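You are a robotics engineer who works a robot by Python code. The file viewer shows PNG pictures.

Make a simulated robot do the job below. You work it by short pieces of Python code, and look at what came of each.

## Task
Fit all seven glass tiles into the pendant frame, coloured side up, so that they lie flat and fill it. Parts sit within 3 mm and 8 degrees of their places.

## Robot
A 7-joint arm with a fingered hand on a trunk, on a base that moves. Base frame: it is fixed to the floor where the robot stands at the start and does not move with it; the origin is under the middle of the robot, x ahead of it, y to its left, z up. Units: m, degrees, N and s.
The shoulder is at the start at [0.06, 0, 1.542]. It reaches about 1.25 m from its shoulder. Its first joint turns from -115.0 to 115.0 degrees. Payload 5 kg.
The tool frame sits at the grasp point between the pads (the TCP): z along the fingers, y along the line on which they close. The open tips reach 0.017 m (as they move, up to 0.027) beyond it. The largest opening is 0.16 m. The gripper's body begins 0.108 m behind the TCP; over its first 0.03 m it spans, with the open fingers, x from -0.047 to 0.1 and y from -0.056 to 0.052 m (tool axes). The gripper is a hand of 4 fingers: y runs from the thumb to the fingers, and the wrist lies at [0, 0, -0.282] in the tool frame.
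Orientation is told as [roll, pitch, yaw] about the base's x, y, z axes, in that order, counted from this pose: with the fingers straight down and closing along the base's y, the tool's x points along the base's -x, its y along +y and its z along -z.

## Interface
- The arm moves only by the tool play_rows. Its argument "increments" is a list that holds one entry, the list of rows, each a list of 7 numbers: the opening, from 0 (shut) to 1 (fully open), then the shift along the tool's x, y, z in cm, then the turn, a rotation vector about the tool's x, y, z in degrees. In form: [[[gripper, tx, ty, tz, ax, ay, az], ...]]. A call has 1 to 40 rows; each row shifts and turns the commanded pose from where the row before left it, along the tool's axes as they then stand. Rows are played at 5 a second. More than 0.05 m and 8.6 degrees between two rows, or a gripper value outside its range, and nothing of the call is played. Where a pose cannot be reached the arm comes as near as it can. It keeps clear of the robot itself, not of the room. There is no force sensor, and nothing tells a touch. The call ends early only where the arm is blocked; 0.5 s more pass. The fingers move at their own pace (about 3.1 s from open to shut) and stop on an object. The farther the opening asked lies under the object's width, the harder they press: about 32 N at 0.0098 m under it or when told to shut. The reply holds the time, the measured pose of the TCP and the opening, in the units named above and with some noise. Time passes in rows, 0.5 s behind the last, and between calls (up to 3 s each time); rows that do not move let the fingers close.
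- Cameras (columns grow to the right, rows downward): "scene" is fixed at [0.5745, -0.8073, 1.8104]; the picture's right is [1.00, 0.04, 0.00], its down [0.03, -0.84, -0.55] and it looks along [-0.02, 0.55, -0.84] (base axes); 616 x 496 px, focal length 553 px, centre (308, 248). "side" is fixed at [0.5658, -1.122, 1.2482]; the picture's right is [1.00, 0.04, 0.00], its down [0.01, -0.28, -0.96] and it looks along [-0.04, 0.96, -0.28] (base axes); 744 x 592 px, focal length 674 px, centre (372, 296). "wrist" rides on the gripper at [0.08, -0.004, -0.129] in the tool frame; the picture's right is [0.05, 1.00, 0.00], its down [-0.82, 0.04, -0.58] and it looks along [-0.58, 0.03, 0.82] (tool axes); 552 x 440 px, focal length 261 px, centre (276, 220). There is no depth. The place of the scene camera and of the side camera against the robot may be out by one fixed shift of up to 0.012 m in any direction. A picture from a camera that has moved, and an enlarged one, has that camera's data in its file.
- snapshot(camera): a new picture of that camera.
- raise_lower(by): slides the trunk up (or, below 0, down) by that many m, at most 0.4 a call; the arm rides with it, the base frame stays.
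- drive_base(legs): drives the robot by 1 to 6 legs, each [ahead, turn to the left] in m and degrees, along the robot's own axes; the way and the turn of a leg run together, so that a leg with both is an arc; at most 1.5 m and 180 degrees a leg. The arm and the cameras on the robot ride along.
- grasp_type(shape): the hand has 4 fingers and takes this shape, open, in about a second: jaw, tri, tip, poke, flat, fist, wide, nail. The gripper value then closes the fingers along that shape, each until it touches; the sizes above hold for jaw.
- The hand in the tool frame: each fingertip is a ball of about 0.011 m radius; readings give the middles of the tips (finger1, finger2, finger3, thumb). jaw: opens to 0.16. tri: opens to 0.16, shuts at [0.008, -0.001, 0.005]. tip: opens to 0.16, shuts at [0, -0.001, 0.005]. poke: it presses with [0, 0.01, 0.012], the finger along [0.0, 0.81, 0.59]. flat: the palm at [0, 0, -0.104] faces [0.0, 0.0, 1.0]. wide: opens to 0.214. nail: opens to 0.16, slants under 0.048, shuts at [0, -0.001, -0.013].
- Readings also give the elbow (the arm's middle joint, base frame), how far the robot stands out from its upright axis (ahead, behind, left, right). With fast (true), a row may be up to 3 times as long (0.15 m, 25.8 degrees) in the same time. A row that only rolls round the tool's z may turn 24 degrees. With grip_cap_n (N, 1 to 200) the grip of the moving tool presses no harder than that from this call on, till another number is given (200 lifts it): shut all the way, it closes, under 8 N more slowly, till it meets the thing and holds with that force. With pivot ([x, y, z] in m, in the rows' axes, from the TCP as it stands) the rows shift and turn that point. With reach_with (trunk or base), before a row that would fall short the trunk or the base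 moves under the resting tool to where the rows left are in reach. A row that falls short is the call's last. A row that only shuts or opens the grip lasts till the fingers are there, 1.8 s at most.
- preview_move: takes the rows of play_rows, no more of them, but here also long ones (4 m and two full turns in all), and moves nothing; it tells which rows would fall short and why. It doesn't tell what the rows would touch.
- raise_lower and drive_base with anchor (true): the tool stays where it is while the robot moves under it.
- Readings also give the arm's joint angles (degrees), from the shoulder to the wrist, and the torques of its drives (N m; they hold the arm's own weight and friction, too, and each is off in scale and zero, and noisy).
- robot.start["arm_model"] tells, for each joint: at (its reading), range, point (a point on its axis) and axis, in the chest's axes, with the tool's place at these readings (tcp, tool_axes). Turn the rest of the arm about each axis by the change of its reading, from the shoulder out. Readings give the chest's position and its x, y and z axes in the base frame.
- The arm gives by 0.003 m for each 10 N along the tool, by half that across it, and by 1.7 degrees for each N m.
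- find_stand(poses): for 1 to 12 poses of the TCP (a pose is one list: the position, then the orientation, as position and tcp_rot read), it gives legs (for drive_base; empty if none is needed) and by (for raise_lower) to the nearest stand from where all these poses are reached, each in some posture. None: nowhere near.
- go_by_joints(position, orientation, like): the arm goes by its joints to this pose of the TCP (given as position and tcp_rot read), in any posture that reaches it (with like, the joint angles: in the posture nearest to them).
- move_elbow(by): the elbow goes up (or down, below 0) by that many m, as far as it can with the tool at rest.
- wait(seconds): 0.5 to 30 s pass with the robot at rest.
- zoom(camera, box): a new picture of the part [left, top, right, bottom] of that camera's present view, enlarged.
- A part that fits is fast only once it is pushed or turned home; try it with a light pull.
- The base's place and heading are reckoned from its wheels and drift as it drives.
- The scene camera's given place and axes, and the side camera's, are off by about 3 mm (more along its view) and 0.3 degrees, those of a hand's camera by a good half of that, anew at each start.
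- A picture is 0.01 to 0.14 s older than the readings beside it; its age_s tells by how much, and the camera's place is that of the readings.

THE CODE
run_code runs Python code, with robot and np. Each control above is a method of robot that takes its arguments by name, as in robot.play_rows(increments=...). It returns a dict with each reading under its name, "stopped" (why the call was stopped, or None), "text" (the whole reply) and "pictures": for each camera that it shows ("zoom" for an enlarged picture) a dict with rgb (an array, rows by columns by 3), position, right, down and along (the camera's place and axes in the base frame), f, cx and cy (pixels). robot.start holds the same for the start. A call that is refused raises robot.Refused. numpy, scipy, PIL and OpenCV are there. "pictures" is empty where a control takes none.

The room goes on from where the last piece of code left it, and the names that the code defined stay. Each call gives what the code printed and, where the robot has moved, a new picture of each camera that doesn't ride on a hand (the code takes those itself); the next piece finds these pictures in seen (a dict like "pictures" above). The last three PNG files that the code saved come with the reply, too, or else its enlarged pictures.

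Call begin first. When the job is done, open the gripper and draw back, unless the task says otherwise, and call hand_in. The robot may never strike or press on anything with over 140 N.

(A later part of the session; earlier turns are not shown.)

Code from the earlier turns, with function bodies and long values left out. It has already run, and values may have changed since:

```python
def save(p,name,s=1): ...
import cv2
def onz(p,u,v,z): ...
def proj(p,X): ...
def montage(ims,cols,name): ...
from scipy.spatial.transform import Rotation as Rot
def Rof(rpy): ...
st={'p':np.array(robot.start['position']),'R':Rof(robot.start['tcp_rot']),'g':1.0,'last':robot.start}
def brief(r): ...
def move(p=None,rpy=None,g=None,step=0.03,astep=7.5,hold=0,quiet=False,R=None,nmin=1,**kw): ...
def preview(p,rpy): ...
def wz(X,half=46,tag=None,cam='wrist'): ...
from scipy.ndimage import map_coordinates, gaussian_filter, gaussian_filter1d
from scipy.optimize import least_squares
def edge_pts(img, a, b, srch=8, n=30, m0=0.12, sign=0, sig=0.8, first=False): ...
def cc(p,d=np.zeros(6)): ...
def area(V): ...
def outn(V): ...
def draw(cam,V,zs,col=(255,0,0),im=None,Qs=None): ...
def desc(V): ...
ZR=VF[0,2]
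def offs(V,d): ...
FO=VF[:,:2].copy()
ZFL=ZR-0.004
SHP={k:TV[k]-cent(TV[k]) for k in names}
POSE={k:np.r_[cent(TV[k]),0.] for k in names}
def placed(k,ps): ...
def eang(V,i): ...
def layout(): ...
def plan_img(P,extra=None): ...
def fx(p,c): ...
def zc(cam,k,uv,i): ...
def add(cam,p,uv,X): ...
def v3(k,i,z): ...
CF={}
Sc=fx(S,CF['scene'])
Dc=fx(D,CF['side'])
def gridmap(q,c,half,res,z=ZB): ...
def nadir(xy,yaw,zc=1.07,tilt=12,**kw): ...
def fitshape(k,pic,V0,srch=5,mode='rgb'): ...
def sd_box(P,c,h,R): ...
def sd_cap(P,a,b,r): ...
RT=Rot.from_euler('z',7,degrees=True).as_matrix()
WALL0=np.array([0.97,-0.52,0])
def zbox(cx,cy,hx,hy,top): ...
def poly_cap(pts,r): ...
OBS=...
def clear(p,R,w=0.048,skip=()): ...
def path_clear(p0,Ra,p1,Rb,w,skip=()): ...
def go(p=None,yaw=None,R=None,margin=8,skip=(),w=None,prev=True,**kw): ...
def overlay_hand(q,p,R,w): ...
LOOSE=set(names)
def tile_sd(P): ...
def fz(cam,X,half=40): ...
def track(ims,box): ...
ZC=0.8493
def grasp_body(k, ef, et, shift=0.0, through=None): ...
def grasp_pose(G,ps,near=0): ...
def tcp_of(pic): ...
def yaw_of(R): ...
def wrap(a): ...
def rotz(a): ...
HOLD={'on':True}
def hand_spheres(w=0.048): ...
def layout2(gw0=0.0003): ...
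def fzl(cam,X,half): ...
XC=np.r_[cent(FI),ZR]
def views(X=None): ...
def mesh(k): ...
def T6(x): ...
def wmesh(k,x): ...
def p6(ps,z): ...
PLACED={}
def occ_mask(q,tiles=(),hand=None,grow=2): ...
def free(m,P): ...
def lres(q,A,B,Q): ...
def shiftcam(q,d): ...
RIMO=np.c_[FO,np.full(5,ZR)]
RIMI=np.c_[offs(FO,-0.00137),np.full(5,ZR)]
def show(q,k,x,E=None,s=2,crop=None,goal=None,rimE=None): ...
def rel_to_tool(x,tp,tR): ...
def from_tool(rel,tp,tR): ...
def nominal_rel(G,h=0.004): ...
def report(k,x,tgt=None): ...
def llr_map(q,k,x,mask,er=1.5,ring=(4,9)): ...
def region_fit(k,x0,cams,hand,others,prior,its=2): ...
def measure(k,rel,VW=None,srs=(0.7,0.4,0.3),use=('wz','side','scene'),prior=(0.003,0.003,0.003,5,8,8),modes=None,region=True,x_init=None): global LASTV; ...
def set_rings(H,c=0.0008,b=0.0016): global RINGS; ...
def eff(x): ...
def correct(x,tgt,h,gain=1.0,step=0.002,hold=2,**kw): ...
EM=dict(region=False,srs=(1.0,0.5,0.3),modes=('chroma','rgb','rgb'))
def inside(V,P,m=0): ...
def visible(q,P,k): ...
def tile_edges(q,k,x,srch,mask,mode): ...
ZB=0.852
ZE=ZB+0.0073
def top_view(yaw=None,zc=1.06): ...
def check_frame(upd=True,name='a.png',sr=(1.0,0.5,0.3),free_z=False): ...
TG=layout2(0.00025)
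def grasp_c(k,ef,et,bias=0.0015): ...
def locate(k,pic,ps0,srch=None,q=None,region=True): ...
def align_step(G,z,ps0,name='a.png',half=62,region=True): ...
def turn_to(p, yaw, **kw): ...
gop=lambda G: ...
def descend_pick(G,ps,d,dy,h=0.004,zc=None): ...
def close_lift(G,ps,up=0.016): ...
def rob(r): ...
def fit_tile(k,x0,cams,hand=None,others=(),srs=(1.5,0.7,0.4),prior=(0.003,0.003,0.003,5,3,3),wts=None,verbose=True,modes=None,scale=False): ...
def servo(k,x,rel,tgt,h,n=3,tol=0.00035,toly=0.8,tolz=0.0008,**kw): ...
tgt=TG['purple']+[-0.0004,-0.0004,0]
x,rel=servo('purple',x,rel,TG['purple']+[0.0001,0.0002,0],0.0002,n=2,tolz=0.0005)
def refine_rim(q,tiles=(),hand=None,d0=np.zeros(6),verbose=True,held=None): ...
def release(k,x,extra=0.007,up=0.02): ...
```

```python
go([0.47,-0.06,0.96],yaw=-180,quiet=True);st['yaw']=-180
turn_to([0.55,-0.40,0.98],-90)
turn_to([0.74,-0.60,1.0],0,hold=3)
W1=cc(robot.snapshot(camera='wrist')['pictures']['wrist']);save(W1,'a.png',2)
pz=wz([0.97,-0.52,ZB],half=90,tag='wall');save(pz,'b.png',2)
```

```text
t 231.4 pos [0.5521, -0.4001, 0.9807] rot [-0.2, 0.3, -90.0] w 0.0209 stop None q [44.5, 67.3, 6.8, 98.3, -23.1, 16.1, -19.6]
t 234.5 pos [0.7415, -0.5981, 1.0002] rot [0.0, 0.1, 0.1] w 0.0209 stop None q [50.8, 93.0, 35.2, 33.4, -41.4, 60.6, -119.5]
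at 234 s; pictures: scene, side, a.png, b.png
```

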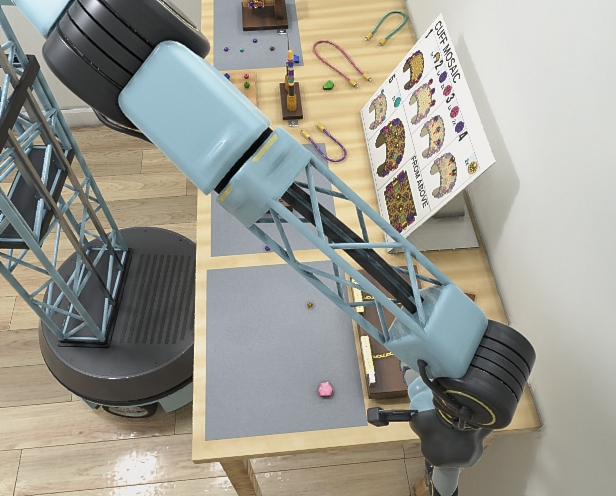

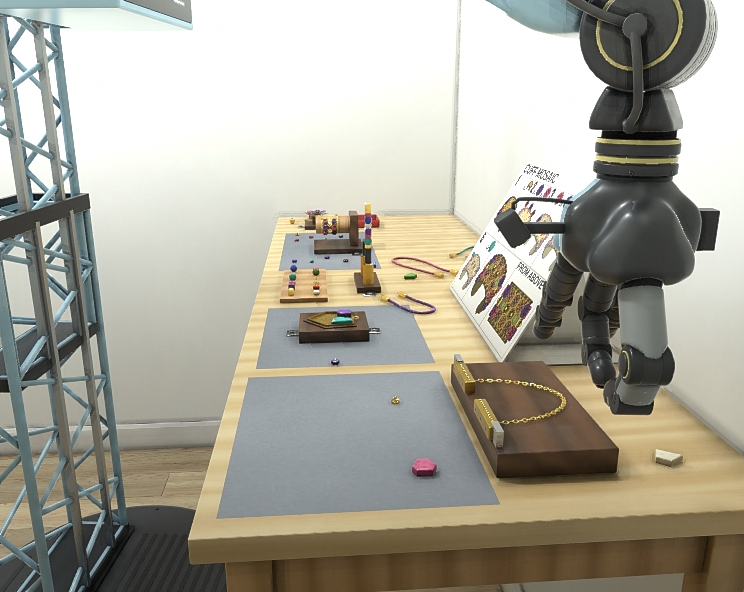

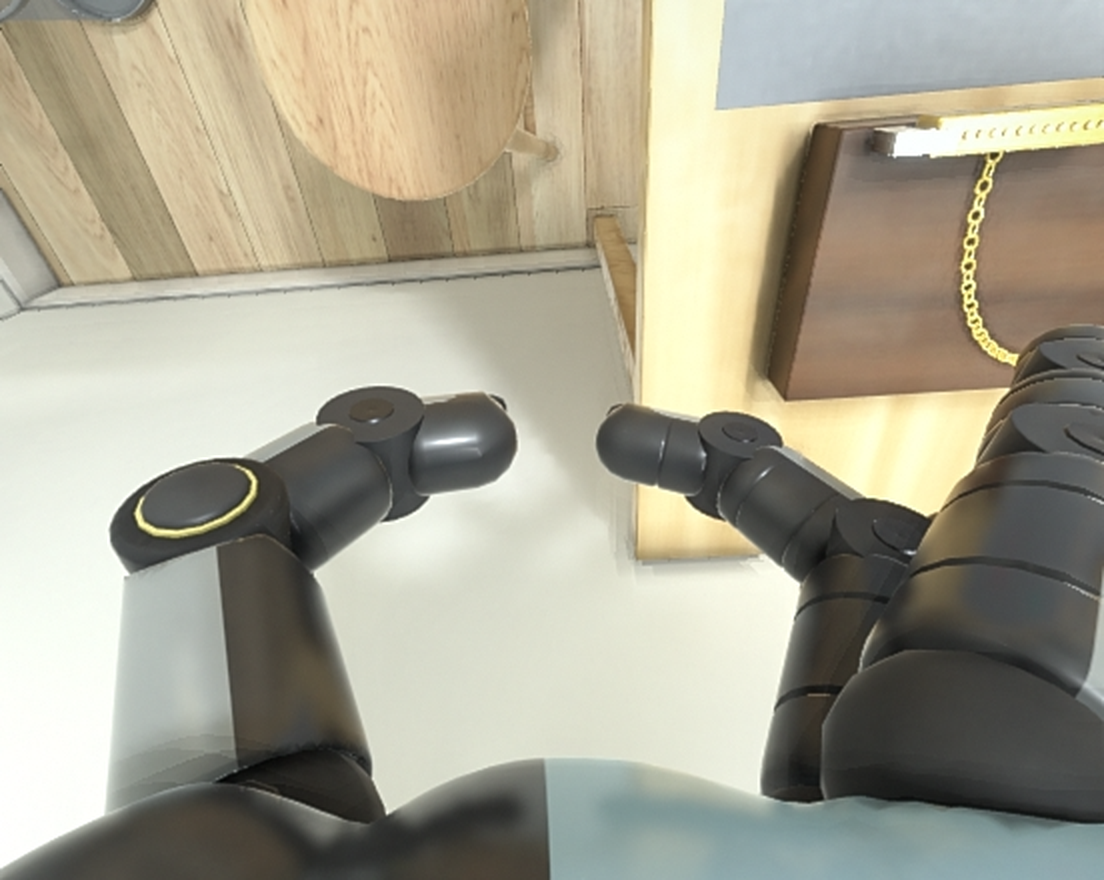

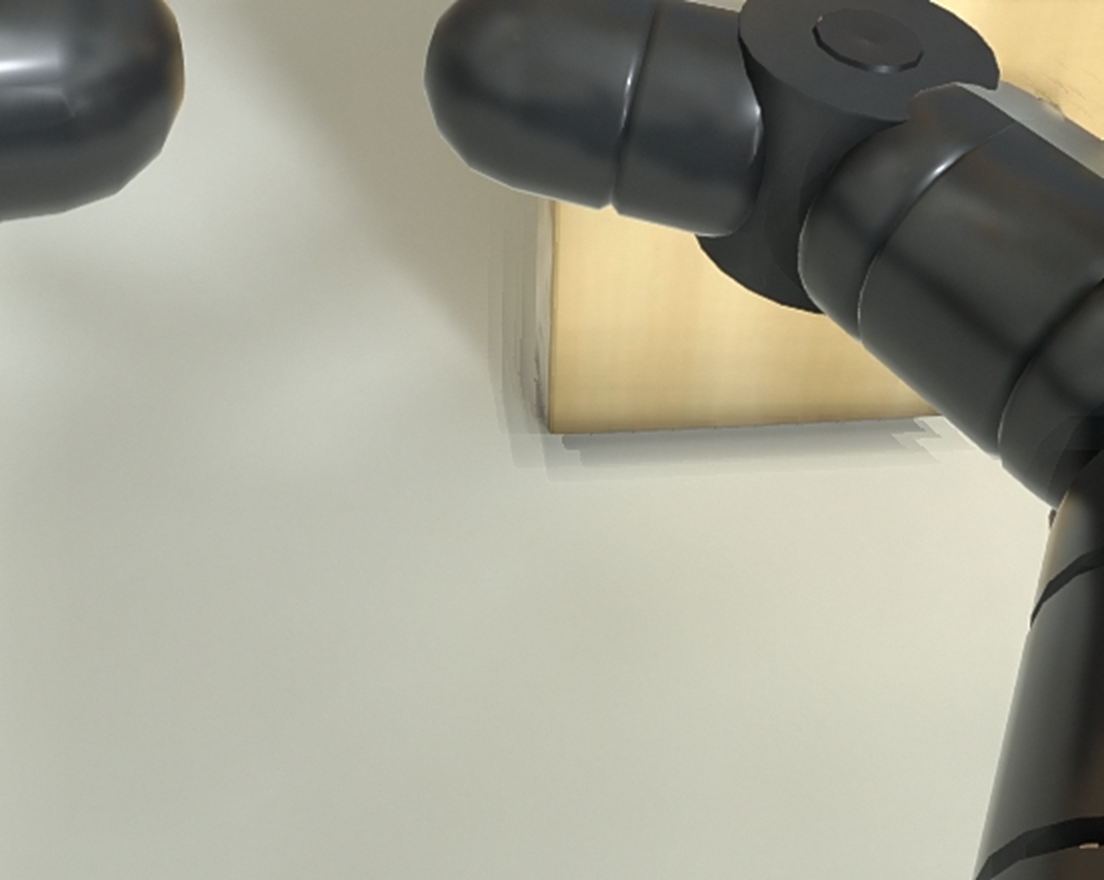

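```python
u=RT[:,0]
for nm,uv,z in [('skirt floor',(590/2,248/2),0),('skirt floor',(60/2,287/2),0),('skirt top?',(590/2,267/2),0.08),('skirt top?',(590/2,267/2),0.10),('table corner',(637/2,559/2),ZB)]:
    X=onz(W1,*uv,z);print(nm,np.round(X,4),'beyond edge',round((X-WALL0)@u,4))
W0c=cc(robot.start['pictures']['wrist'])
for uv in[(100,206),(298,193)]:
    X=onz(W0c,*uv,0);print(np.round(X,4),round((X-WALL0)@u,4))
HOLD['on']=False
for k,m,yaws in [('brown',POSE['brown'][:2]+[0.002,0],[-11,-5,0,5,10]),('cream',POSE['cream'][:2],[-30,-25,-20,-15,150,160])]:
    for yaw in yaws:
        print(k,yaw,clear(np.r_[m,ZC+0.004],Rof([0,0,yaw]),0.03,('tiles','table'))[:4])
print(robot.find_stand(poses=[[0.873,-0.278,0.853,0,0,0],[0.865,-0.44,0.853,0,0,-20],[0.865,-0.44,0.95,0,0,-20]])['text'])
print(preview([0.865,-0.44,0.86],[0,0,-20]))
```

```text
skirt floor [ 0.9566 -0.51    0.    ] beyond edge -0.0121
skirt floor [ 1.1031 -1.6636  0.    ] beyond edge -0.0073
skirt top? [ 0.9723 -0.5131  0.08  ] beyond edge 0.0031
skirt top? [ 0.9664 -0.5148  0.1   ] beyond edge -0.0029
table corner [ 0.9642 -0.5225  0.852 ] beyond edge -0.0061
[ 1.0954 -1.6309  0.    ] -0.0109
[ 0.9521 -0.5062  0.    ] -0.0161
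brown -11 [(-11.9, 'wall', 'sparetip'), (-2.2, 'signbase', 'sparetip'), (43.9, 'signleg', 'sparetip'), (51.7, 'sign', 'wrist')]
brown -5 [(-2.2, 'signbase', 'sparetip'), (-0.2, 'wall', 'sparetip'), (43.5, 'signleg', 'sparetip'), (51.7, 'sign', 'wrist')]
brown 0 [(-2.2, 'signbase', 'sparetip'), (4.5, 'wall', 'wrist'), (44.3, 'signleg', 'sparetip'), (51.7, 'sign', 'wrist')]
brown 5 [(-2.2, 'signbase', 'sparetip'), (4.5, 'wall', 'wrist'), (46.1, 'signleg', 'sparetip'), (51.7, 'sign', 'wrist')]
brown 10 [(-2.2, 'signbase', 'sparetip'), (4.5, 'wall', 'wrist'), (45.3, 'block', 'spare'), (45.7, 'signleg', 'sparetip')]
cream -30 [(-16.7, 'wall', 'sparetip'), (20.0, 'block', 'thumb'), (119.5, 'clamp', 'cam'), (143.8, 'signbase', 'sparetip')]
cream -25 [(-9.3, 'wall', 'sparetip'), (24.6, 'block', 'thumb'), (116.3, 'clamp', 'cam'), (139.9, 'signbase', 'sparetip')]
cream -20 [(-1.2, 'wall', 'sparetip'), (29.3, 'block', 'thumb'), (113.7, 'clamp', 'cam'), (136.8, 'signbase', 'sparetip')]
cream -15 [(7.6, 'wall', 'sparetip'), (33.9, 'block', 'thumb'), (111.6, 'clamp', 'cam'), (134.7, 'signbase', 'sparetip')]
cream 150 [(0.7, 'wall', 'cam'), (19.3, 'block', 'spare'), (91.6, 'clamp', 'spare'), (204.5, 'signbase', 'thumb')]
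cream 160 [(-6.9, 'wall', 'cam'), (28.5, 'block', 'spare'), (109.5, 'clamp', 'spare'), (198.3, 'signbase', 'thumb')]
legs: [[0.0, -33.7], [0.2704, 0.0], [0.0, 33.7]]
by: 0.0
would fall short: row 3, 4, 5 (row 3: the arm would meet the robot's body; short by 0.026 m and 2.0 degrees; the last pose is in reach with the trunk moved by -0.15 m; with reach_with the robot looks for a place from which the rows are in reach)
fingertips at the last pose, as now bent (base frame): [[0.88, -0.312, 0.875], [0.873, -0.419, 0.871], [0.937, -0.331, 0.875], [0.858, -0.46, 0.874]]
at 234 s; pictures: scene, side
```

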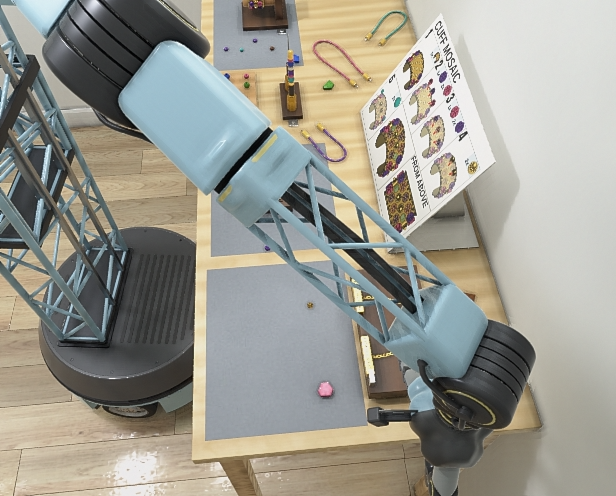

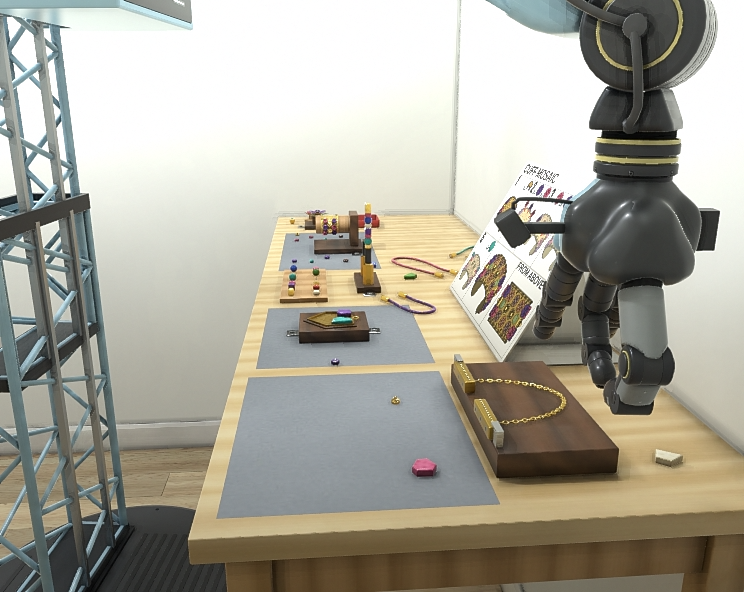

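```python
WALL0=np.array([0.966,-0.52,0])
def Rlean(yaw,roll,pitch): return Rof([0,0,yaw])@Rot.from_euler('xy',[roll,pitch],degrees=True).as_matrix()
print(np.round(Rlean(0,5,0),3),np.round(Rlean(0,0,5),3))
HOLD['on']=True;HOLD['sp']=[(0.116,-0.008)]
Vb=placed('brown',POSE['brown']);print(np.round(Vb,4),[round(np.degrees(np.arctan2(n[1],n[0]))) for n in outn(Vb)])
for k,m,yaws in [('brown',POSE['brown'][:2]+[0.002,0],[0,4,8]),('cream',POSE['cream'][:2],[-20,-15,-10])]:
    for yaw in yaws:
        for roll,pitch in[(0,0),(-4,-4),(-4,4),(-5,5),(4,4),(5,-5)]:
            print(k,yaw,roll,pitch,clear(np.r_[m,ZC+0.004],Rlean(yaw,roll,pitch),0.03,('tiles','table'))[:3])
HOLD['on']=False
```

```text
[[-1.     0.     0.   ]
 [ 0.     0.996 -0.087]
 [ 0.    -0.087 -0.996]] [[-0.996  0.    -0.087]
 [ 0.     1.     0.   ]
 [ 0.087  0.    -0.996]]
[[ 0.8593 -0.2662]
 [ 0.8548 -0.2789]
 [ 0.8708 -0.2921]
 [ 0.8827 -0.2882]
 [ 0.8883 -0.2719]] [161, -129, -72, -19, 79]
brown 0 0 0 [(-8.2, 'signbase', 'sparedrop'), (0.5, 'wall', 'wrist'), (44.3, 'signleg', 'sparetip')]
brown 0 -4 -4 [(-2.3, 'signbase', 'sparedrop'), (7.9, 'wall', 'spare'), (45.4, 'signleg', 'sparetip')]
brown 0 -4 4 [(-16.6, 'wall', 'wrist'), (-1.9, 'signbase', 'sparedrop'), (45.8, 'signleg', 'sparetip')]
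brown 0 -5 5 [(-20.8, 'wall', 'wrist'), (-0.4, 'signbase', 'sparedrop'), (46.3, 'signleg', 'sparetip')]
brown 0 4 4 [(-21.4, 'wall', 'wrist'), (-14.2, 'signbase', 'sparedrop'), (34.8, 'sign', 'wrist')]
brown 0 5 -5 [(-13.3, 'signbase', 'sparetip'), (6.4, 'wall', 'sparetip'), (29.2, 'sign', 'wrist')]
brown 4 0 0 [(-8.2, 'signbase', 'sparedrop'), (0.5, 'wall', 'wrist'), (45.7, 'signleg', 'sparetip')]
brown 4 -4 -4 [(-2.3, 'signbase', 'sparedrop'), (11.7, 'wall', 'box'), (46.9, 'signleg', 'sparetip')]
brown 4 -4 4 [(-18.1, 'wall', 'wrist'), (-2.3, 'signbase', 'sparedrop'), (47.0, 'signleg', 'sparetip')]
brown 4 -5 5 [(-22.7, 'wall', 'wrist'), (-0.8, 'signbase', 'sparedrop'), (47.5, 'signleg', 'sparetip')]
brown 4 4 4 [(-20.1, 'wall', 'wrist'), (-14.2, 'signbase', 'sparedrop'), (33.2, 'sign', 'wrist')]
brown 4 5 -5 [(-13.3, 'signbase', 'sparetip'), (12.8, 'wall', 'box'), (31.2, 'sign', 'wrist')]
brown 8 0 0 [(-8.2, 'signbase', 'sparedrop'), (0.5, 'wall', 'wrist'), (46.6, 'signleg', 'sparetip')]
brown 8 -4 -4 [(-2.3, 'signbase', 'sparedrop'), (11.1, 'wall', 'box'), (45.2, 'block', 'spare')]
brown 8 -4 4 [(-19.5, 'wall', 'wrist'), (-2.3, 'signbase', 'sparedrop'), (47.8, 'signleg', 'sparetip')]
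brown 8 -5 5 [(-24.4, 'wall', 'wrist'), (-0.8, 'signbase', 'sparedrop'), (48.2, 'signleg', 'sparetip')]
brown 8 4 4 [(-18.8, 'wall', 'wrist'), (-14.2, 'signbase', 'sparedrop'), (31.7, 'sign', 'wrist')]
brown 8 5 -5 [(-13.3, 'signbase', 'sparetip'), (13.4, 'wall', 'box'), (33.3, 'sign', 'wrist')]
cream -20 0 0 [(-5.1, 'wall', 'sparetip'), (29.3, 'block', 'thumb'), (113.7, 'clamp', 'cam')]
cream -20 -4 -4 [(-3.1, 'wall', 'sparetip'), (28.0, 'block', 'thumb'), (99.6, 'clamp', 'cam')]
cream -20 -4 4 [(-5.9, 'wall', 'sparetip'), (30.8, 'block', 'thumb'), (120.4, 'clamp', 'cam')]
cream -20 -5 5 [(-6.2, 'wall', 'sparetip'), (31.1, 'block', 'thumb'), (122.0, 'clamp', 'cam')]
cream -20 4 4 [(-5.7, 'wall', 'sparetip'), (31.1, 'block', 'thumb'), (127.4, 'clamp', 'cam')]
cream -20 5 -5 [(-5.1, 'wall', 'sparetip'), (26.6, 'block', 'thumb'), (104.5, 'clamp', 'cam')]
cream -15 0 0 [(3.6, 'wall', 'sparetip'), (33.9, 'block', 'thumb'), (111.6, 'clamp', 'cam')]
cream -15 -4 -4 [(5.6, 'wall', 'sparetip'), (32.7, 'block', 'thumb'), (97.8, 'clamp', 'cam')]
cream -15 -4 4 [(2.7, 'wall', 'sparetip'), (35.5, 'block', 'thumb'), (119.1, 'clamp', 'cam')]
cream -15 -5 5 [(2.3, 'wall', 'sparetip'), (35.8, 'block', 'thumb'), (120.9, 'clamp', 'cam')]
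cream -15 4 4 [(1.8, 'wall', 'wrist'), (35.5, 'block', 'thumb'), (124.9, 'clamp', 'cam')]
cream -15 5 -5 [(3.7, 'wall', 'sparetip'), (31.1, 'block', 'thumb'), (101.3, 'clamp', 'cam')]
cream -10 0 0 [(12.9, 'wall', 'sparetip'), (38.4, 'block', 'thumb'), (109.9, 'clamp', 'cam')]
cream -10 -4 -4 [(14.9, 'wall', 'sparetip'), (37.4, 'block', 'thumb'), (96.6, 'clamp', 'cam')]
cream -10 -4 4 [(11.9, 'wall', 'sparetip'), (40.1, 'block', 'thumb'), (118.2, 'clamp', 'cam')]
cream -10 -5 5 [(11.1, 'wall', 'wrist'), (40.5, 'block', 'thumb'), (120.2, 'clamp', 'cam')]
cream -10 4 4 [(2.9, 'wall', 'wrist'), (39.9, 'block', 'thumb'), (122.8, 'clamp', 'cam')]
cream -10 5 -5 [(13.1, 'wall', 'sparetip'), (35.5, 'block', 'thumb'), (98.7, 'clamp', 'cam')]
at 234 s; pictures: none, as the robot has not moved
```

```python
r=robot.raise_lower(by=-0.16,anchor=True);brief(r);print(r['chest position'],r['elbow'],st['p']);st['last']=r
st['p']=np.array([0.74,-0.60,1.0]) if np.linalg.norm(np.array(r['position'])-st['p'])<0.005 else np.array(r['position'])
Rb=Rlean(4,-6,-4)
G=grasp_body('brown',4,2,through=0);
vb=placed('brown',POSE['brown'])[2];ax=Rb[:2,1]/np.linalg.norm(Rb[:2,1])
mb=vb+np.array([np.cos(np.radians(84)),np.sin(np.radians(84))])*0.0117;print(mb)
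def armclear():
    r=st['last'];a=np.array(r['elbow']);b=np.array(r['position'])+Rof(r['tcp_rot'])@[0,0,-0.282];P=a+(b-a)*np.linspace(0,1,20)[:,None]
    return {k:round(float(OBS[k](P).min()-0.055),3) for k in('sign','wall','spike1','spike2')}
go([0.82,-0.40,0.93],R=Rb,g=(0.023-0.0065+0.010)/0.16,quiet=True);print(armclear())
go([0.85,-0.30,0.90],quiet=True,step=0.015);print(armclear())
go([mb[0]-0.006,mb[1],0.875],hold=3,step=0.008,skip=('tiles',));print(armclear(),st['last']['elbow'])
pic=wz([*POSE['brown'][:2],ZE],half=62,tag='hover');ps,e,q,E=locate('brown',pic,POSE['brown']);print(ps,e,tcp_of(pic)[0])
save(show(q,'brown',p6(ps,ZB),E,2),'a.png');save(fz('side',[0.87,-0.28,0.98],130),'b.png',1.5)
```

```text
t 237.3 pos [0.7433, -0.5968, 1.0009] rot [-0.1, 0.1, 0.1] w 0.0209 stop None q [55.0, 78.2, 37.8, 47.5, -41.7, 64.5, -115.0]
[-0.0006, -0.0005, 1.3849] [0.3683, -0.3901, 1.4526] [ 0.74 -0.6   1.  ]
[ 0.87199467 -0.28043835]
{'sign': 0.228, 'wall': 0.092, 'spike1': 0.629, 'spike2': 0.699}
{'sign': 0.121, 'wall': 0.052, 'spike1': 0.568, 'spike2': 0.638}
t 243.1 pos [0.8682, -0.2782, 0.8749] rot [5.9, -3.8, 4.3] w 0.0242 stop None q [38.7, 83.2, 38.1, 58.4, -42.3, 49.7, -96.9]
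{'sign': 0.093, 'wall': 0.033, 'spike1': 0.545, 'spike2': 0.616} [0.465, -0.2936, 1.4087]
[ 0.87139394 -0.27837417 -0.16652175] 0.674495860380538 [ 0.86898742 -0.27966616  0.87446607]
Traceback (most recent call last):
  File "code50", line 14, in <module>
    save(show(q,'brown',p6(ps,ZB),E,2),'a.png');save(fz('side',[0.87,-0.28,0.98],130),'b.png',1.5)
                                                     ~~^^^^^^^^^^^^^^^^^^^^^^^^^^^^^^
  File "code25", line 11, in fz
    return fx(robot.zoom(camera=cam,box=[float(u-half),float(v-hv),float(u+half),float(v+hv)])['pictures']['zoom'],CF[cam])
              ~~~~~~~~~~^^^^^^^^^^^^^^^^^^^^^^^^^^^^^^^^^^^^^^^^^^^^^^^^^^^^^^^^^^^^^^^^^^^^^^
Refused: 764.5746463517937 is not a number from 0 to 744
at 243 s; pictures: scene, side, a.png
```

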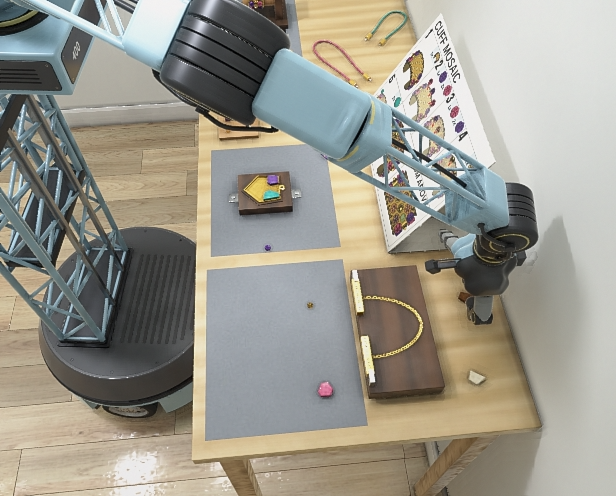

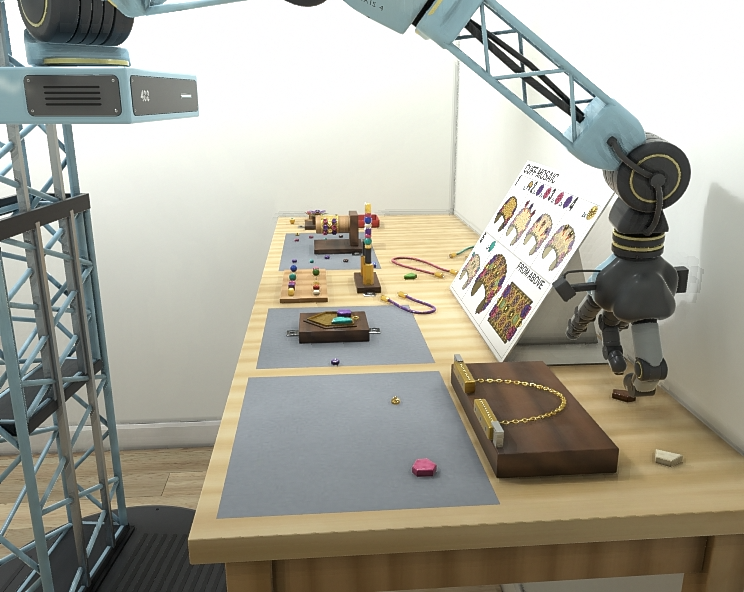

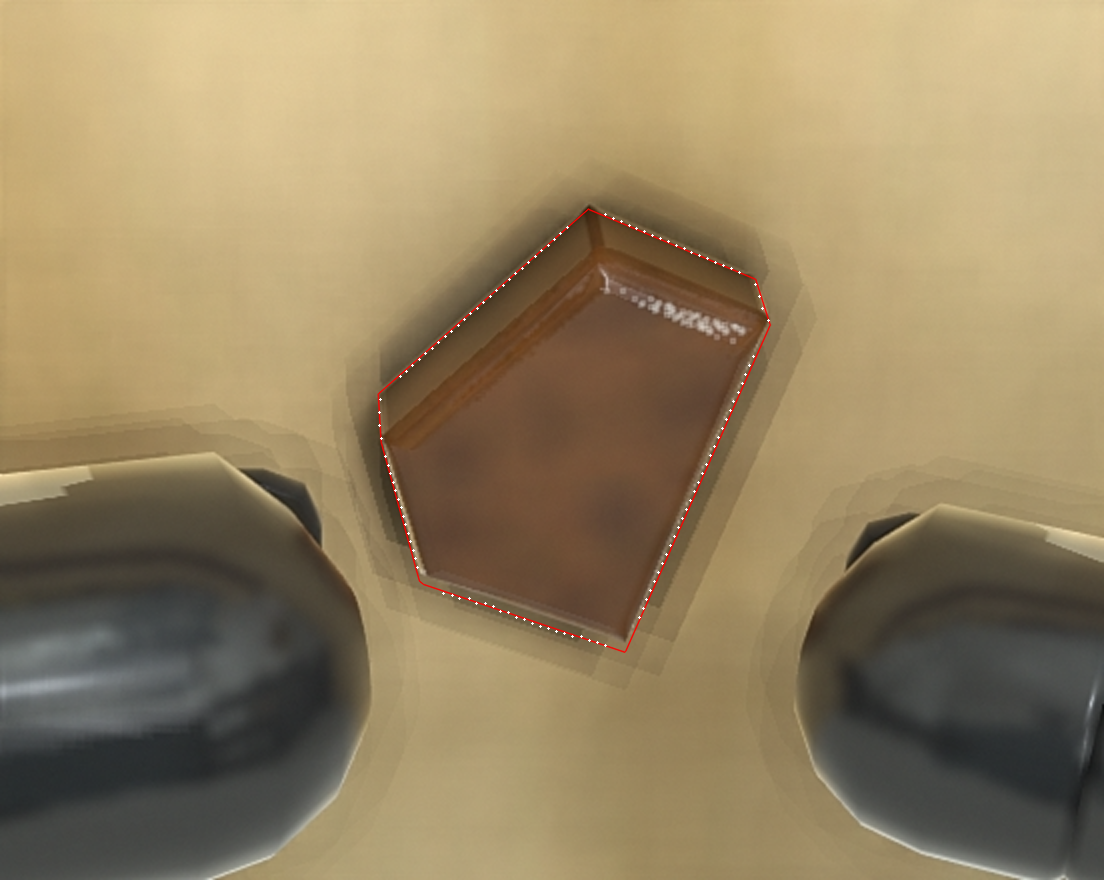

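```python
def fz(cam,X,half=40):
    q=Sc if cam=='scene' else Dc
    u,v=proj(q,X);h,w=q['rgb'].shape[:2];hv=half*h/w;u=np.clip(u,half,w-half);v=np.clip(v,hv,h-hv)
    return fx(robot.zoom(camera=cam,box=[float(u-half),float(v-hv),float(u+half),float(v+hv)])['pictures']['zoom'],CF[cam])
def off_step(k,ps0,off,z,name='a.png'):
    pic=wz([*ps0[:2],ZE],half=62,tag='hover');ps,e,q,E=locate(k,pic,ps0);tp,tR=tcp_of(pic)
    d=np.r_[ps[:2]+off-tp[:2],z-(tp[2]+st['last']['position'][2])/2]
    print('tile',np.round(ps,4),'fit',round(e,2),'tcp',np.round(tp,4),'err',np.round(d*1000,1));save(show(q,k,p6(ps,ZB),E,2),name);return ps,d
off=np.array([0.873,-0.2802])-POSE['brown'][:2]
ps,d=off_step('brown',ps,off,ZC+0.014)
move(st['p']+d,g=0.172,step=0.004,hold=3,quiet=True)
ps,d=off_step('brown',ps,off,ZC+0.007)
move(st['p']+d*[0.8,0.8,1],step=0.003,hold=3,quiet=True)
ps,d=off_step('brown',ps,off,ZC+0.0038)
move(st['p']+d*[0.6,0.6,1],step=0.002,hold=3)
ps,d=off_step('brown',ps,off,ZC+0.0038)
print(clear(np.array(st['last']['position']),st['R'],0.027,('tiles',))[:4],st['last']['fingertips'])
save(fz('side',[0.87,-0.25,0.88],70),'b.png',1.5)
```

```text
tile [ 0.8714 -0.2784 -0.3875] fit 0.75 tcp [ 0.869  -0.2797  0.8745] err [  4.   -0.5 -11.4]
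tile [ 0.871  -0.277   0.1487] fit 0.96 tcp [ 0.8713 -0.278   0.8637] err [ 1.3 -0.8 -8.1]
tile [ 0.8718 -0.2778 -0.3889] fit 0.86 tcp [ 0.8742 -0.2796  0.8565] err [-0.7  0.  -3.7]
t 247.0 pos [0.8721, -0.2798, 0.8512] rot [5.9, -3.8, 4.3] w 0.0261 stop None q [37.8, 85.7, 37.9, 55.2, -42.2, 49.7, -98.0]
tile [ 0.8704 -0.2779 -0.1806] fit 0.49 tcp [ 0.8726 -0.2799  0.8516] err [-0.6  0.3  1.7]
[(-3.6, 'table', 'tip'), (6.4, 'signbase', 'sparetip'), (13.3, 'wall', 'box'), (48.9, 'signleg', 'sparetip')] [[0.0302, 0.1247, -0.0136], [-0.0001, 0.0236, -0.0109], [-0.0296, 0.1251, -0.0147], [-0.0002, -0.0262, -0.0146]]
at 247 s; pictures: scene, side, a.png, b.png
```

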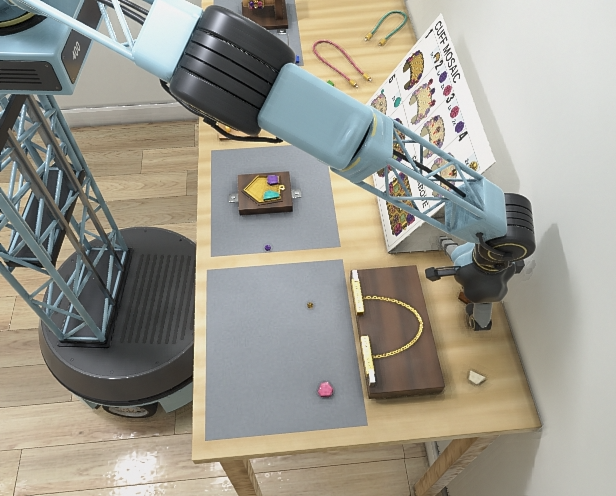

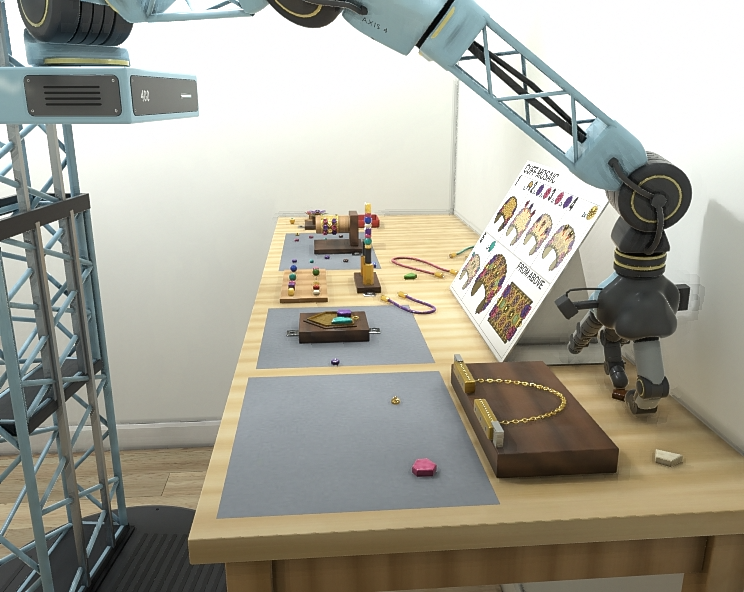

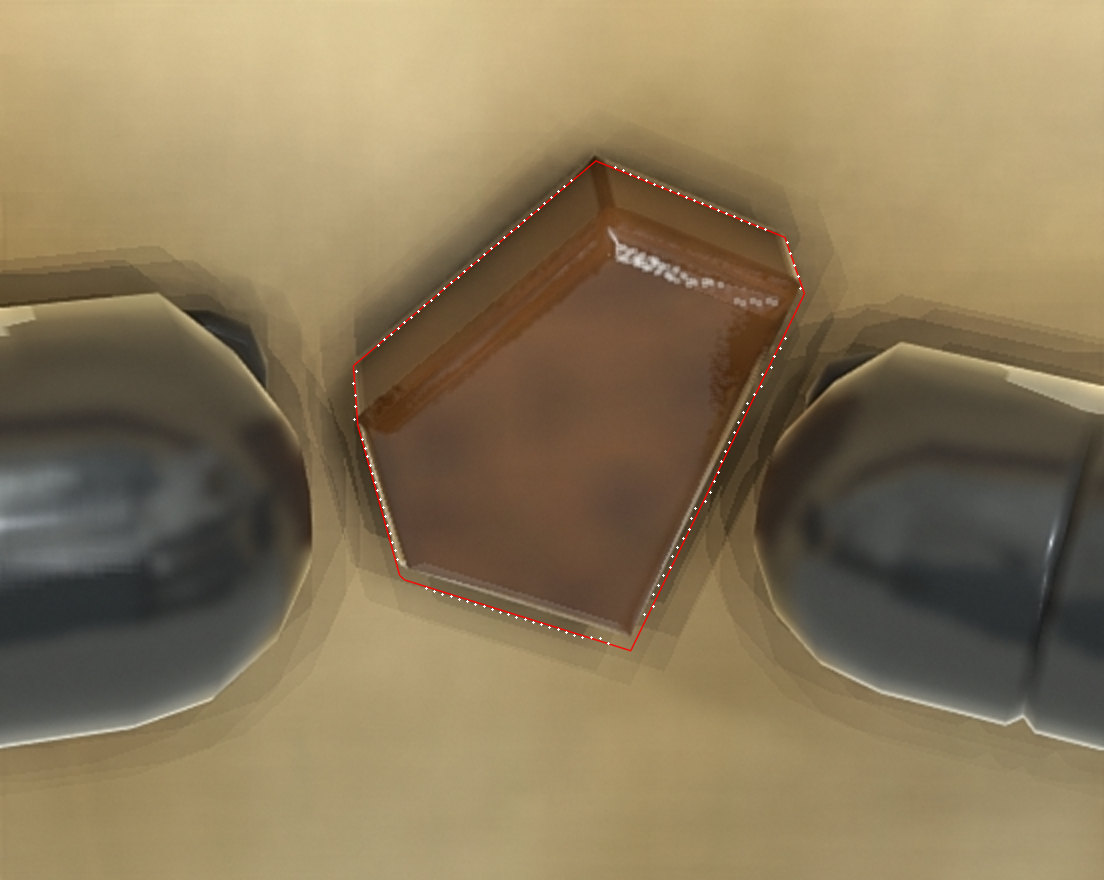

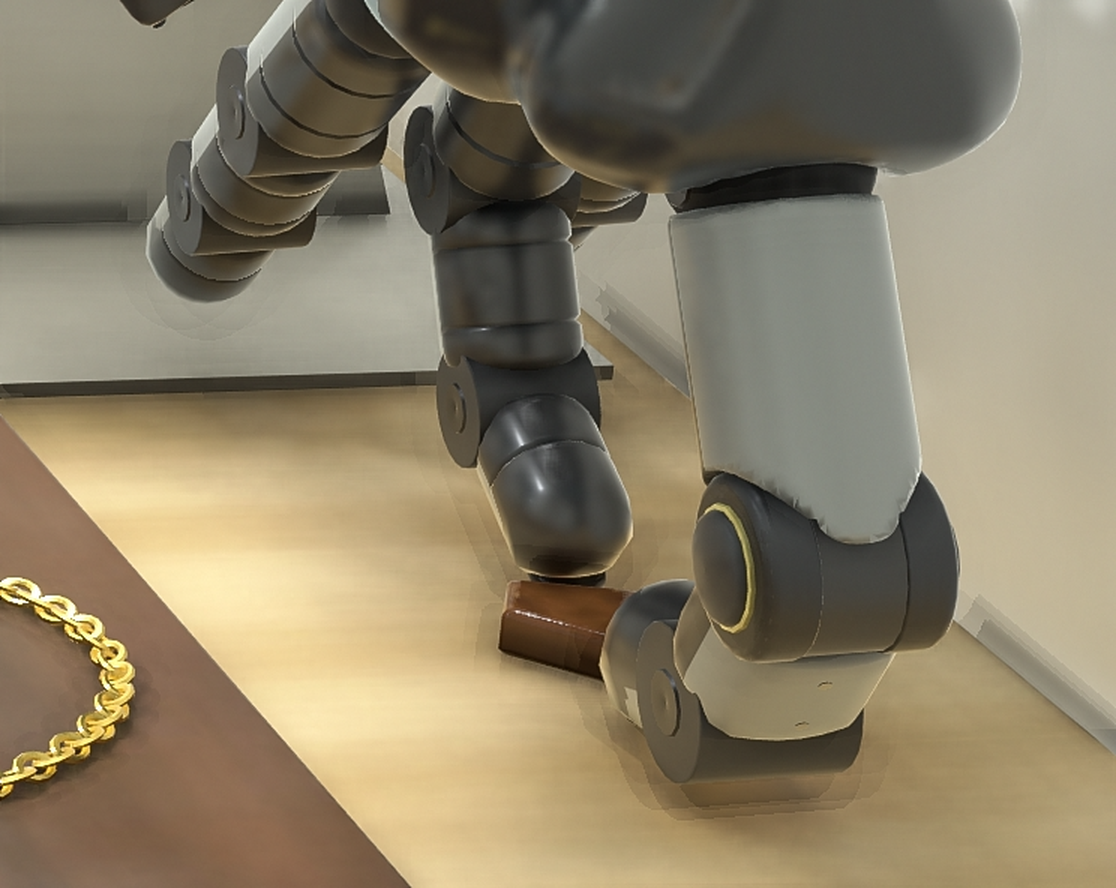

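```python
r=move(g=0.05,hold=8,grip_cap_n=2);print(r['fingertips'])
a=wz([*ps[:2],ZE],half=62,tag='closed')
r=move(st['p']+[-0.002,-0.003,0.010],step=0.004,quiet=True)
r=move(st['p']+[-0.004,-0.006,0.006],step=0.004,hold=2,grip_cap_n=3);print(r['fingertips']);HOLD['on']=True;HOLD['sp']=[(0.114,-0.007),(0.104,0.0)]
b=wz(st['p']+[0,0,0.006],half=62,tag='lifted')
montage([a['rgb'],b['rgb']],2,'a.png');save(fz('side',[0.87,-0.25,0.88],70),'b.png',1.5)
```

```text
t 249.4 pos [0.8723, -0.2799, 0.8516] rot [5.9, -3.8, 4.3] w 0.0157 stop None q [37.8, 85.7, 37.9, 55.2, -42.2, 49.8, -98.0]
[[0.0299, 0.1146, -0.0068], [0.0, 0.0172, -0.0128], [-0.0302, 0.1161, -0.0079], [-0.0001, -0.0212, -0.0137]]
t 251.6 pos [0.8667, -0.289, 0.8685] rot [5.9, -3.8, 4.3] w 0.0151 stop None q [39.0, 83.9, 37.9, 57.2, -41.9, 49.8, -98.1]
[[0.03, 0.1151, -0.0057], [0.0002, 0.0163, -0.0111], [-0.0306, 0.1124, -0.0052], [-0.0001, -0.0212, -0.0137]]
at 252 s; pictures: scene, side, a.png, b.png
```

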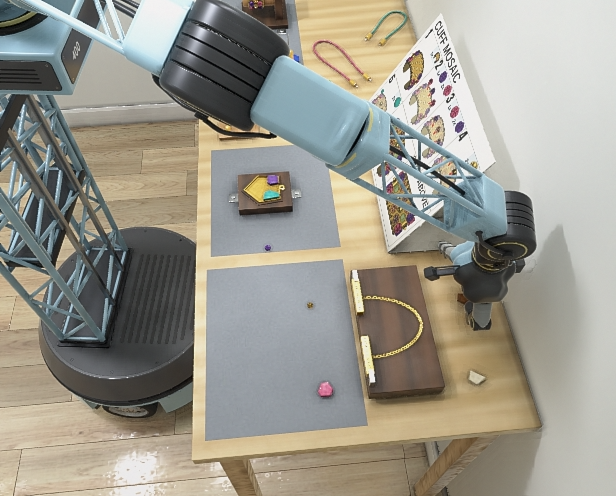

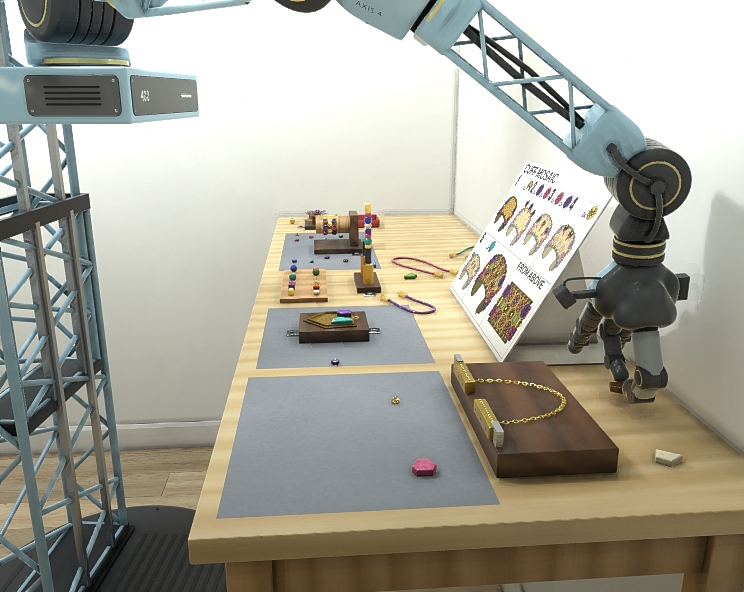

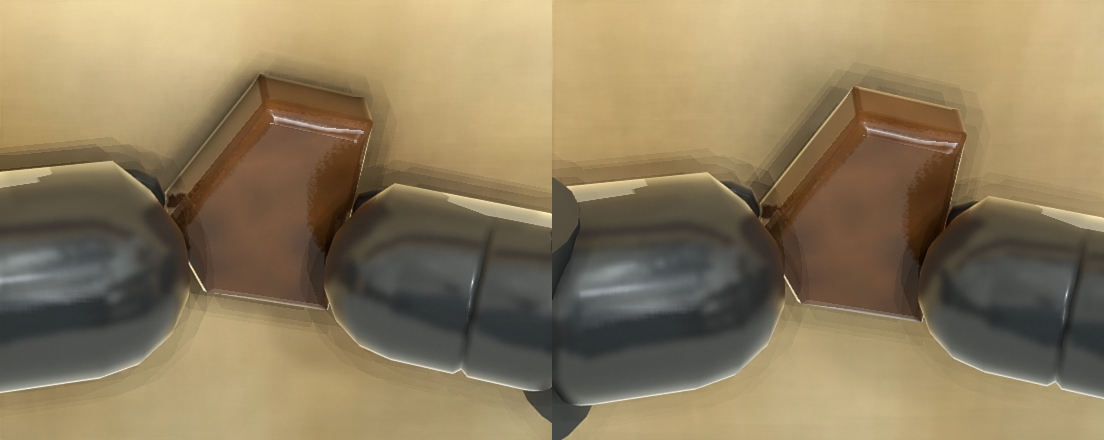

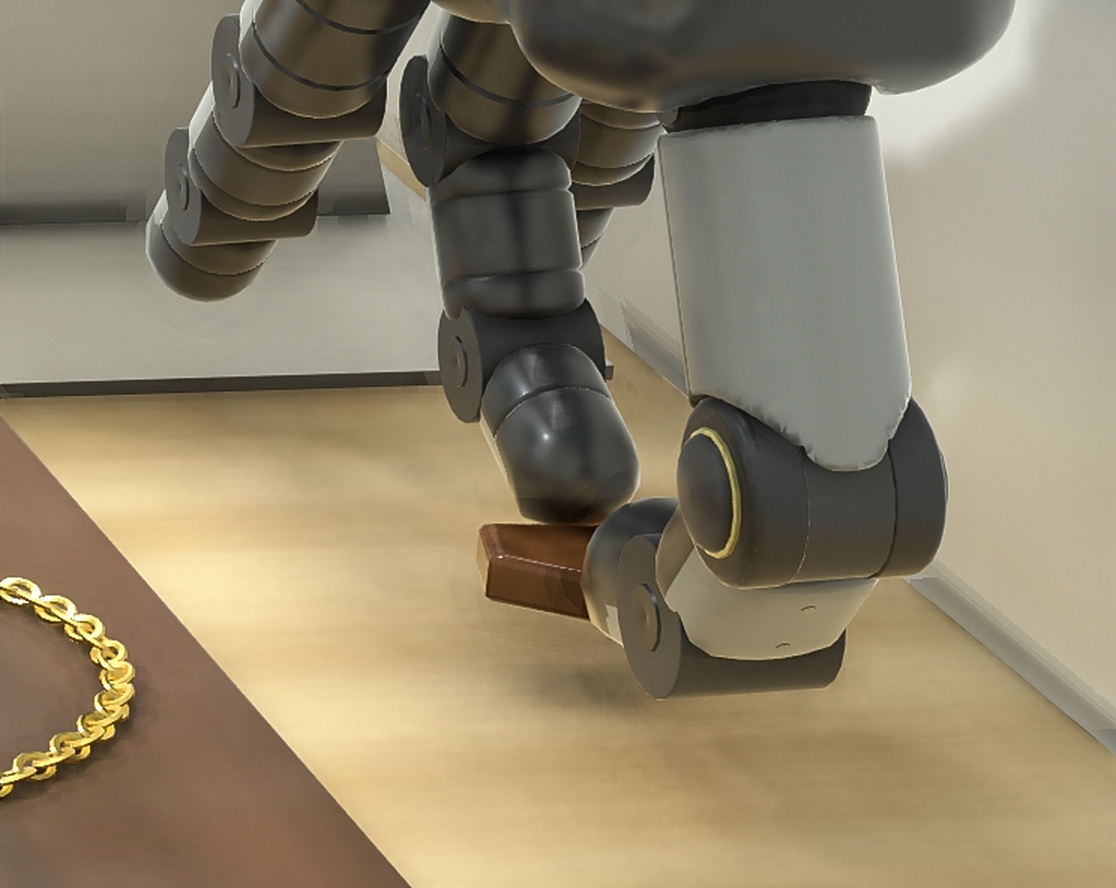

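```python
LOOSE.discard('brown')
go([0.85,-0.33,0.90],quiet=True,margin=3,step=0.012)
go([0.82,-0.36,0.94],quiet=True,step=0.02)
go([0.47,-0.38,0.94],quiet=True,step=0.03)
go([0.47,-0.38,0.866],hold=2,step=0.012,margin=3,grip_cap_n=2)
r=move(st['p']+[0,0,ZC+0.0045-st['last']['position'][2]],step=0.003,hold=3)
r=move(st['p']+[0,0,ZC+0.0022-st['last']['position'][2]],step=0.002,hold=3)
save(fz('side',[0.47,-0.38,0.86],45),'b.png',1.5)
```

```text
t 258.9 pos [0.473, -0.3778, 0.8689] rot [6.3, -3.8, 4.2] w 0.015 stop None q [66.1, 63.6, 23.6, 111.0, -53.9, 18.0, -96.0]
t 260.8 pos [0.4717, -0.3777, 0.8532] rot [6.3, -3.8, 4.2] w 0.0144 stop None q [65.4, 65.0, 22.6, 110.1, -54.4, 17.2, -95.7]
t 261.7 pos [0.4723, -0.3788, 0.8511] rot [6.3, -3.8, 4.2] w 0.0151 stop None q [65.3, 65.1, 22.5, 110.0, -54.4, 17.1, -95.6]
at 262 s; pictures: scene, side, b.png
```

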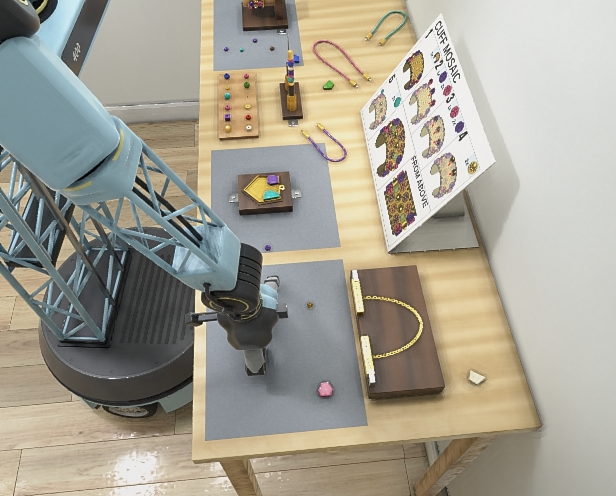

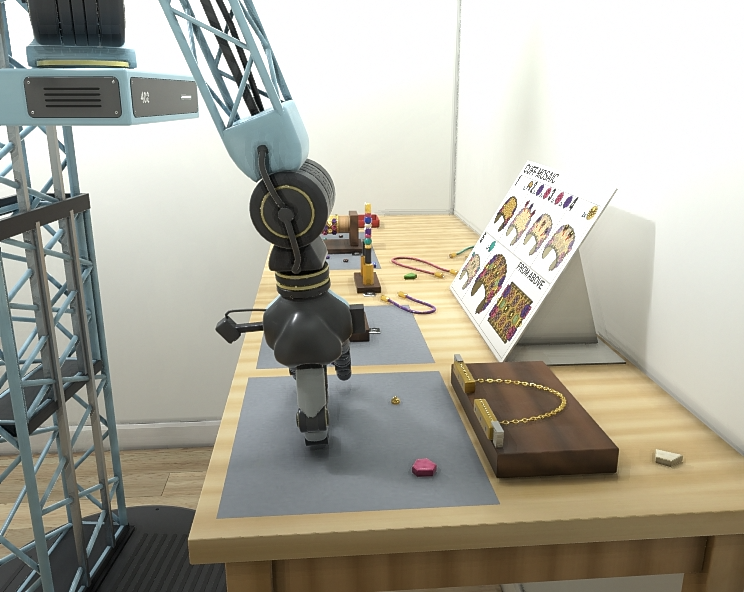

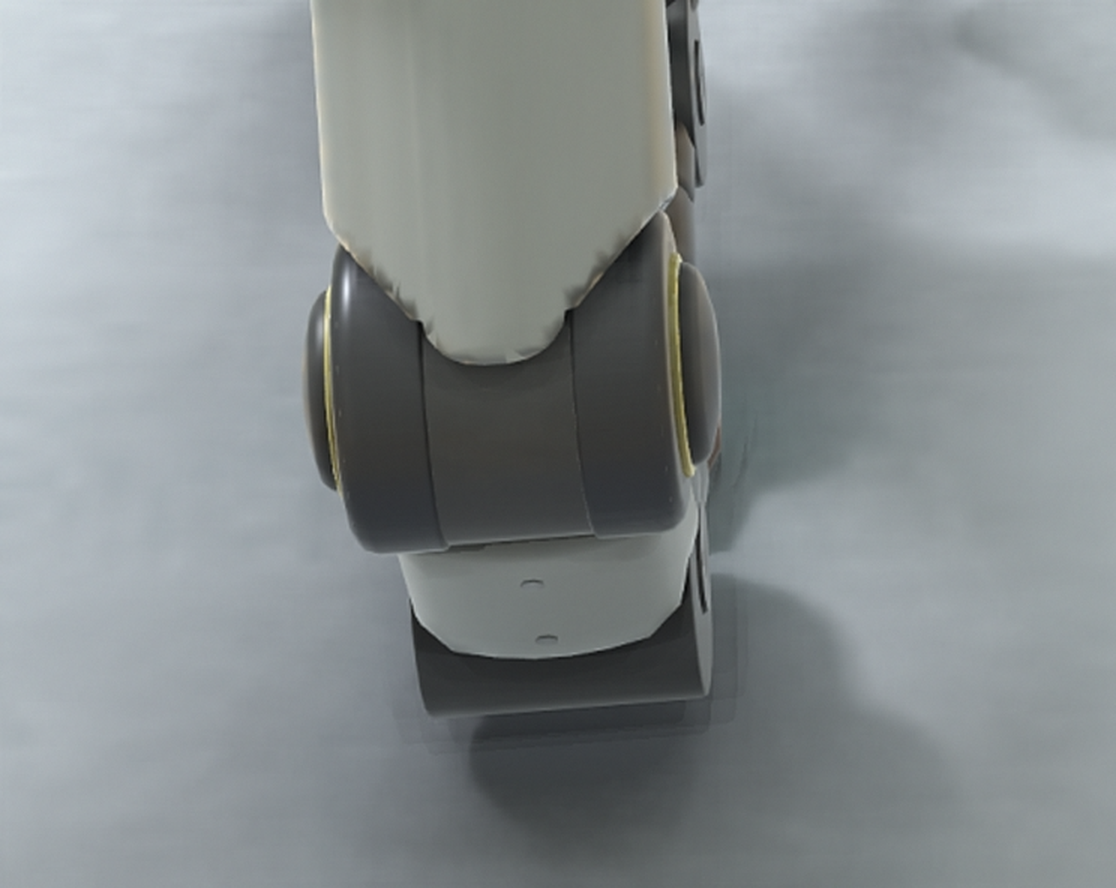

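```python
move(g=0.15,hold=4,quiet=True);HOLD['on']=False
move(st['p']+[0,0,0.03],step=0.006,quiet=True)
POSE['brown']=np.array([0.470,-0.377,12.]);LOOSE.add('brown')
def nadir_shape(k,yaw,zc=1.06,upd=True):
    p,R=nadir(POSE[k][:2],yaw,zc=zc)
    go([*st['p'][:2],max(0.92,st['p'][2])],quiet=True,margin=0)
    go(p,R=R,hold=5,quiet=True)
    pic=wz([*POSE[k][:2],ZE],tag=k);ps,e,q,E=locate(k,pic,POSE[k])
    ps,e,q,E=locate(k,pic,ps);POSE[k]=ps
    V,q=fitshape(k,pic,placed(k,ps),srch=3);print(k,ps,e);print('old',desc(SHP[k]),round(area(SHP[k])*1e6));print('new',desc(V),round(area(V)*1e6))
    im=cv2.resize(draw(q,V,[ZE]),None,fx=2,fy=2);save(im,'a.png')
    return V,pic
Vn,pic=nadir_shape('brown',-20)
HOLD['on']=True;HOLD['sp']=[(0.116,-0.008)]
for yaw in[142,146,150]:
    for roll,pitch in[(-3,4),(-3,6),(-4,8)]:
        c=clear(np.r_[0.8645,-0.4396,ZC+0.004],Rlean(yaw,roll,pitch),0.022,('tiles',));print(yaw,roll,pitch,c[:3])
HOLD['on']=False
```

```text
brown [ 0.46936592 -0.37840233 11.16073979] 0.6549692459478799
old <98> 13.5 <110> 20.7 <123> 12.5 <127> 17.3 <82> 29.6 560
new <98> 13.5 <109> 20.8 <123> 12.0 <127> 17.1 <83> 29.2 549
142 -3 4 [(0.0, 'table', 'tip'), (7.7, 'wall', 'cam'), (8.3, 'block', 'spare')]
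142 -3 6 [(0.0, 'table', 'tip'), (6.8, 'block', 'spare'), (11.3, 'wall', 'cam')]
142 -4 8 [(-0.5, 'table', 'tip'), (5.5, 'block', 'spare'), (13.2, 'wall', 'cam')]
146 -3 4 [(0.0, 'table', 'tip'), (4.6, 'wall', 'cam'), (12.9, 'block', 'spare')]
146 -3 6 [(0.0, 'table', 'tip'), (8.3, 'wall', 'cam'), (11.2, 'block', 'spare')]
146 -4 8 [(-0.5, 'table', 'tip'), (10.0, 'block', 'spare'), (10.6, 'wall', 'cam')]
150 -3 4 [(0.0, 'table', 'tip'), (1.7, 'wall', 'cam'), (16.8, 'block', 'spare')]
150 -3 6 [(0.0, 'table', 'tip'), (5.7, 'wall', 'cam'), (15.2, 'block', 'spare')]
150 -4 8 [(-0.5, 'table', 'tip'), (8.4, 'wall', 'cam'), (13.8, 'block', 'spare')]
at 268 s; pictures: scene, side, a.png
```

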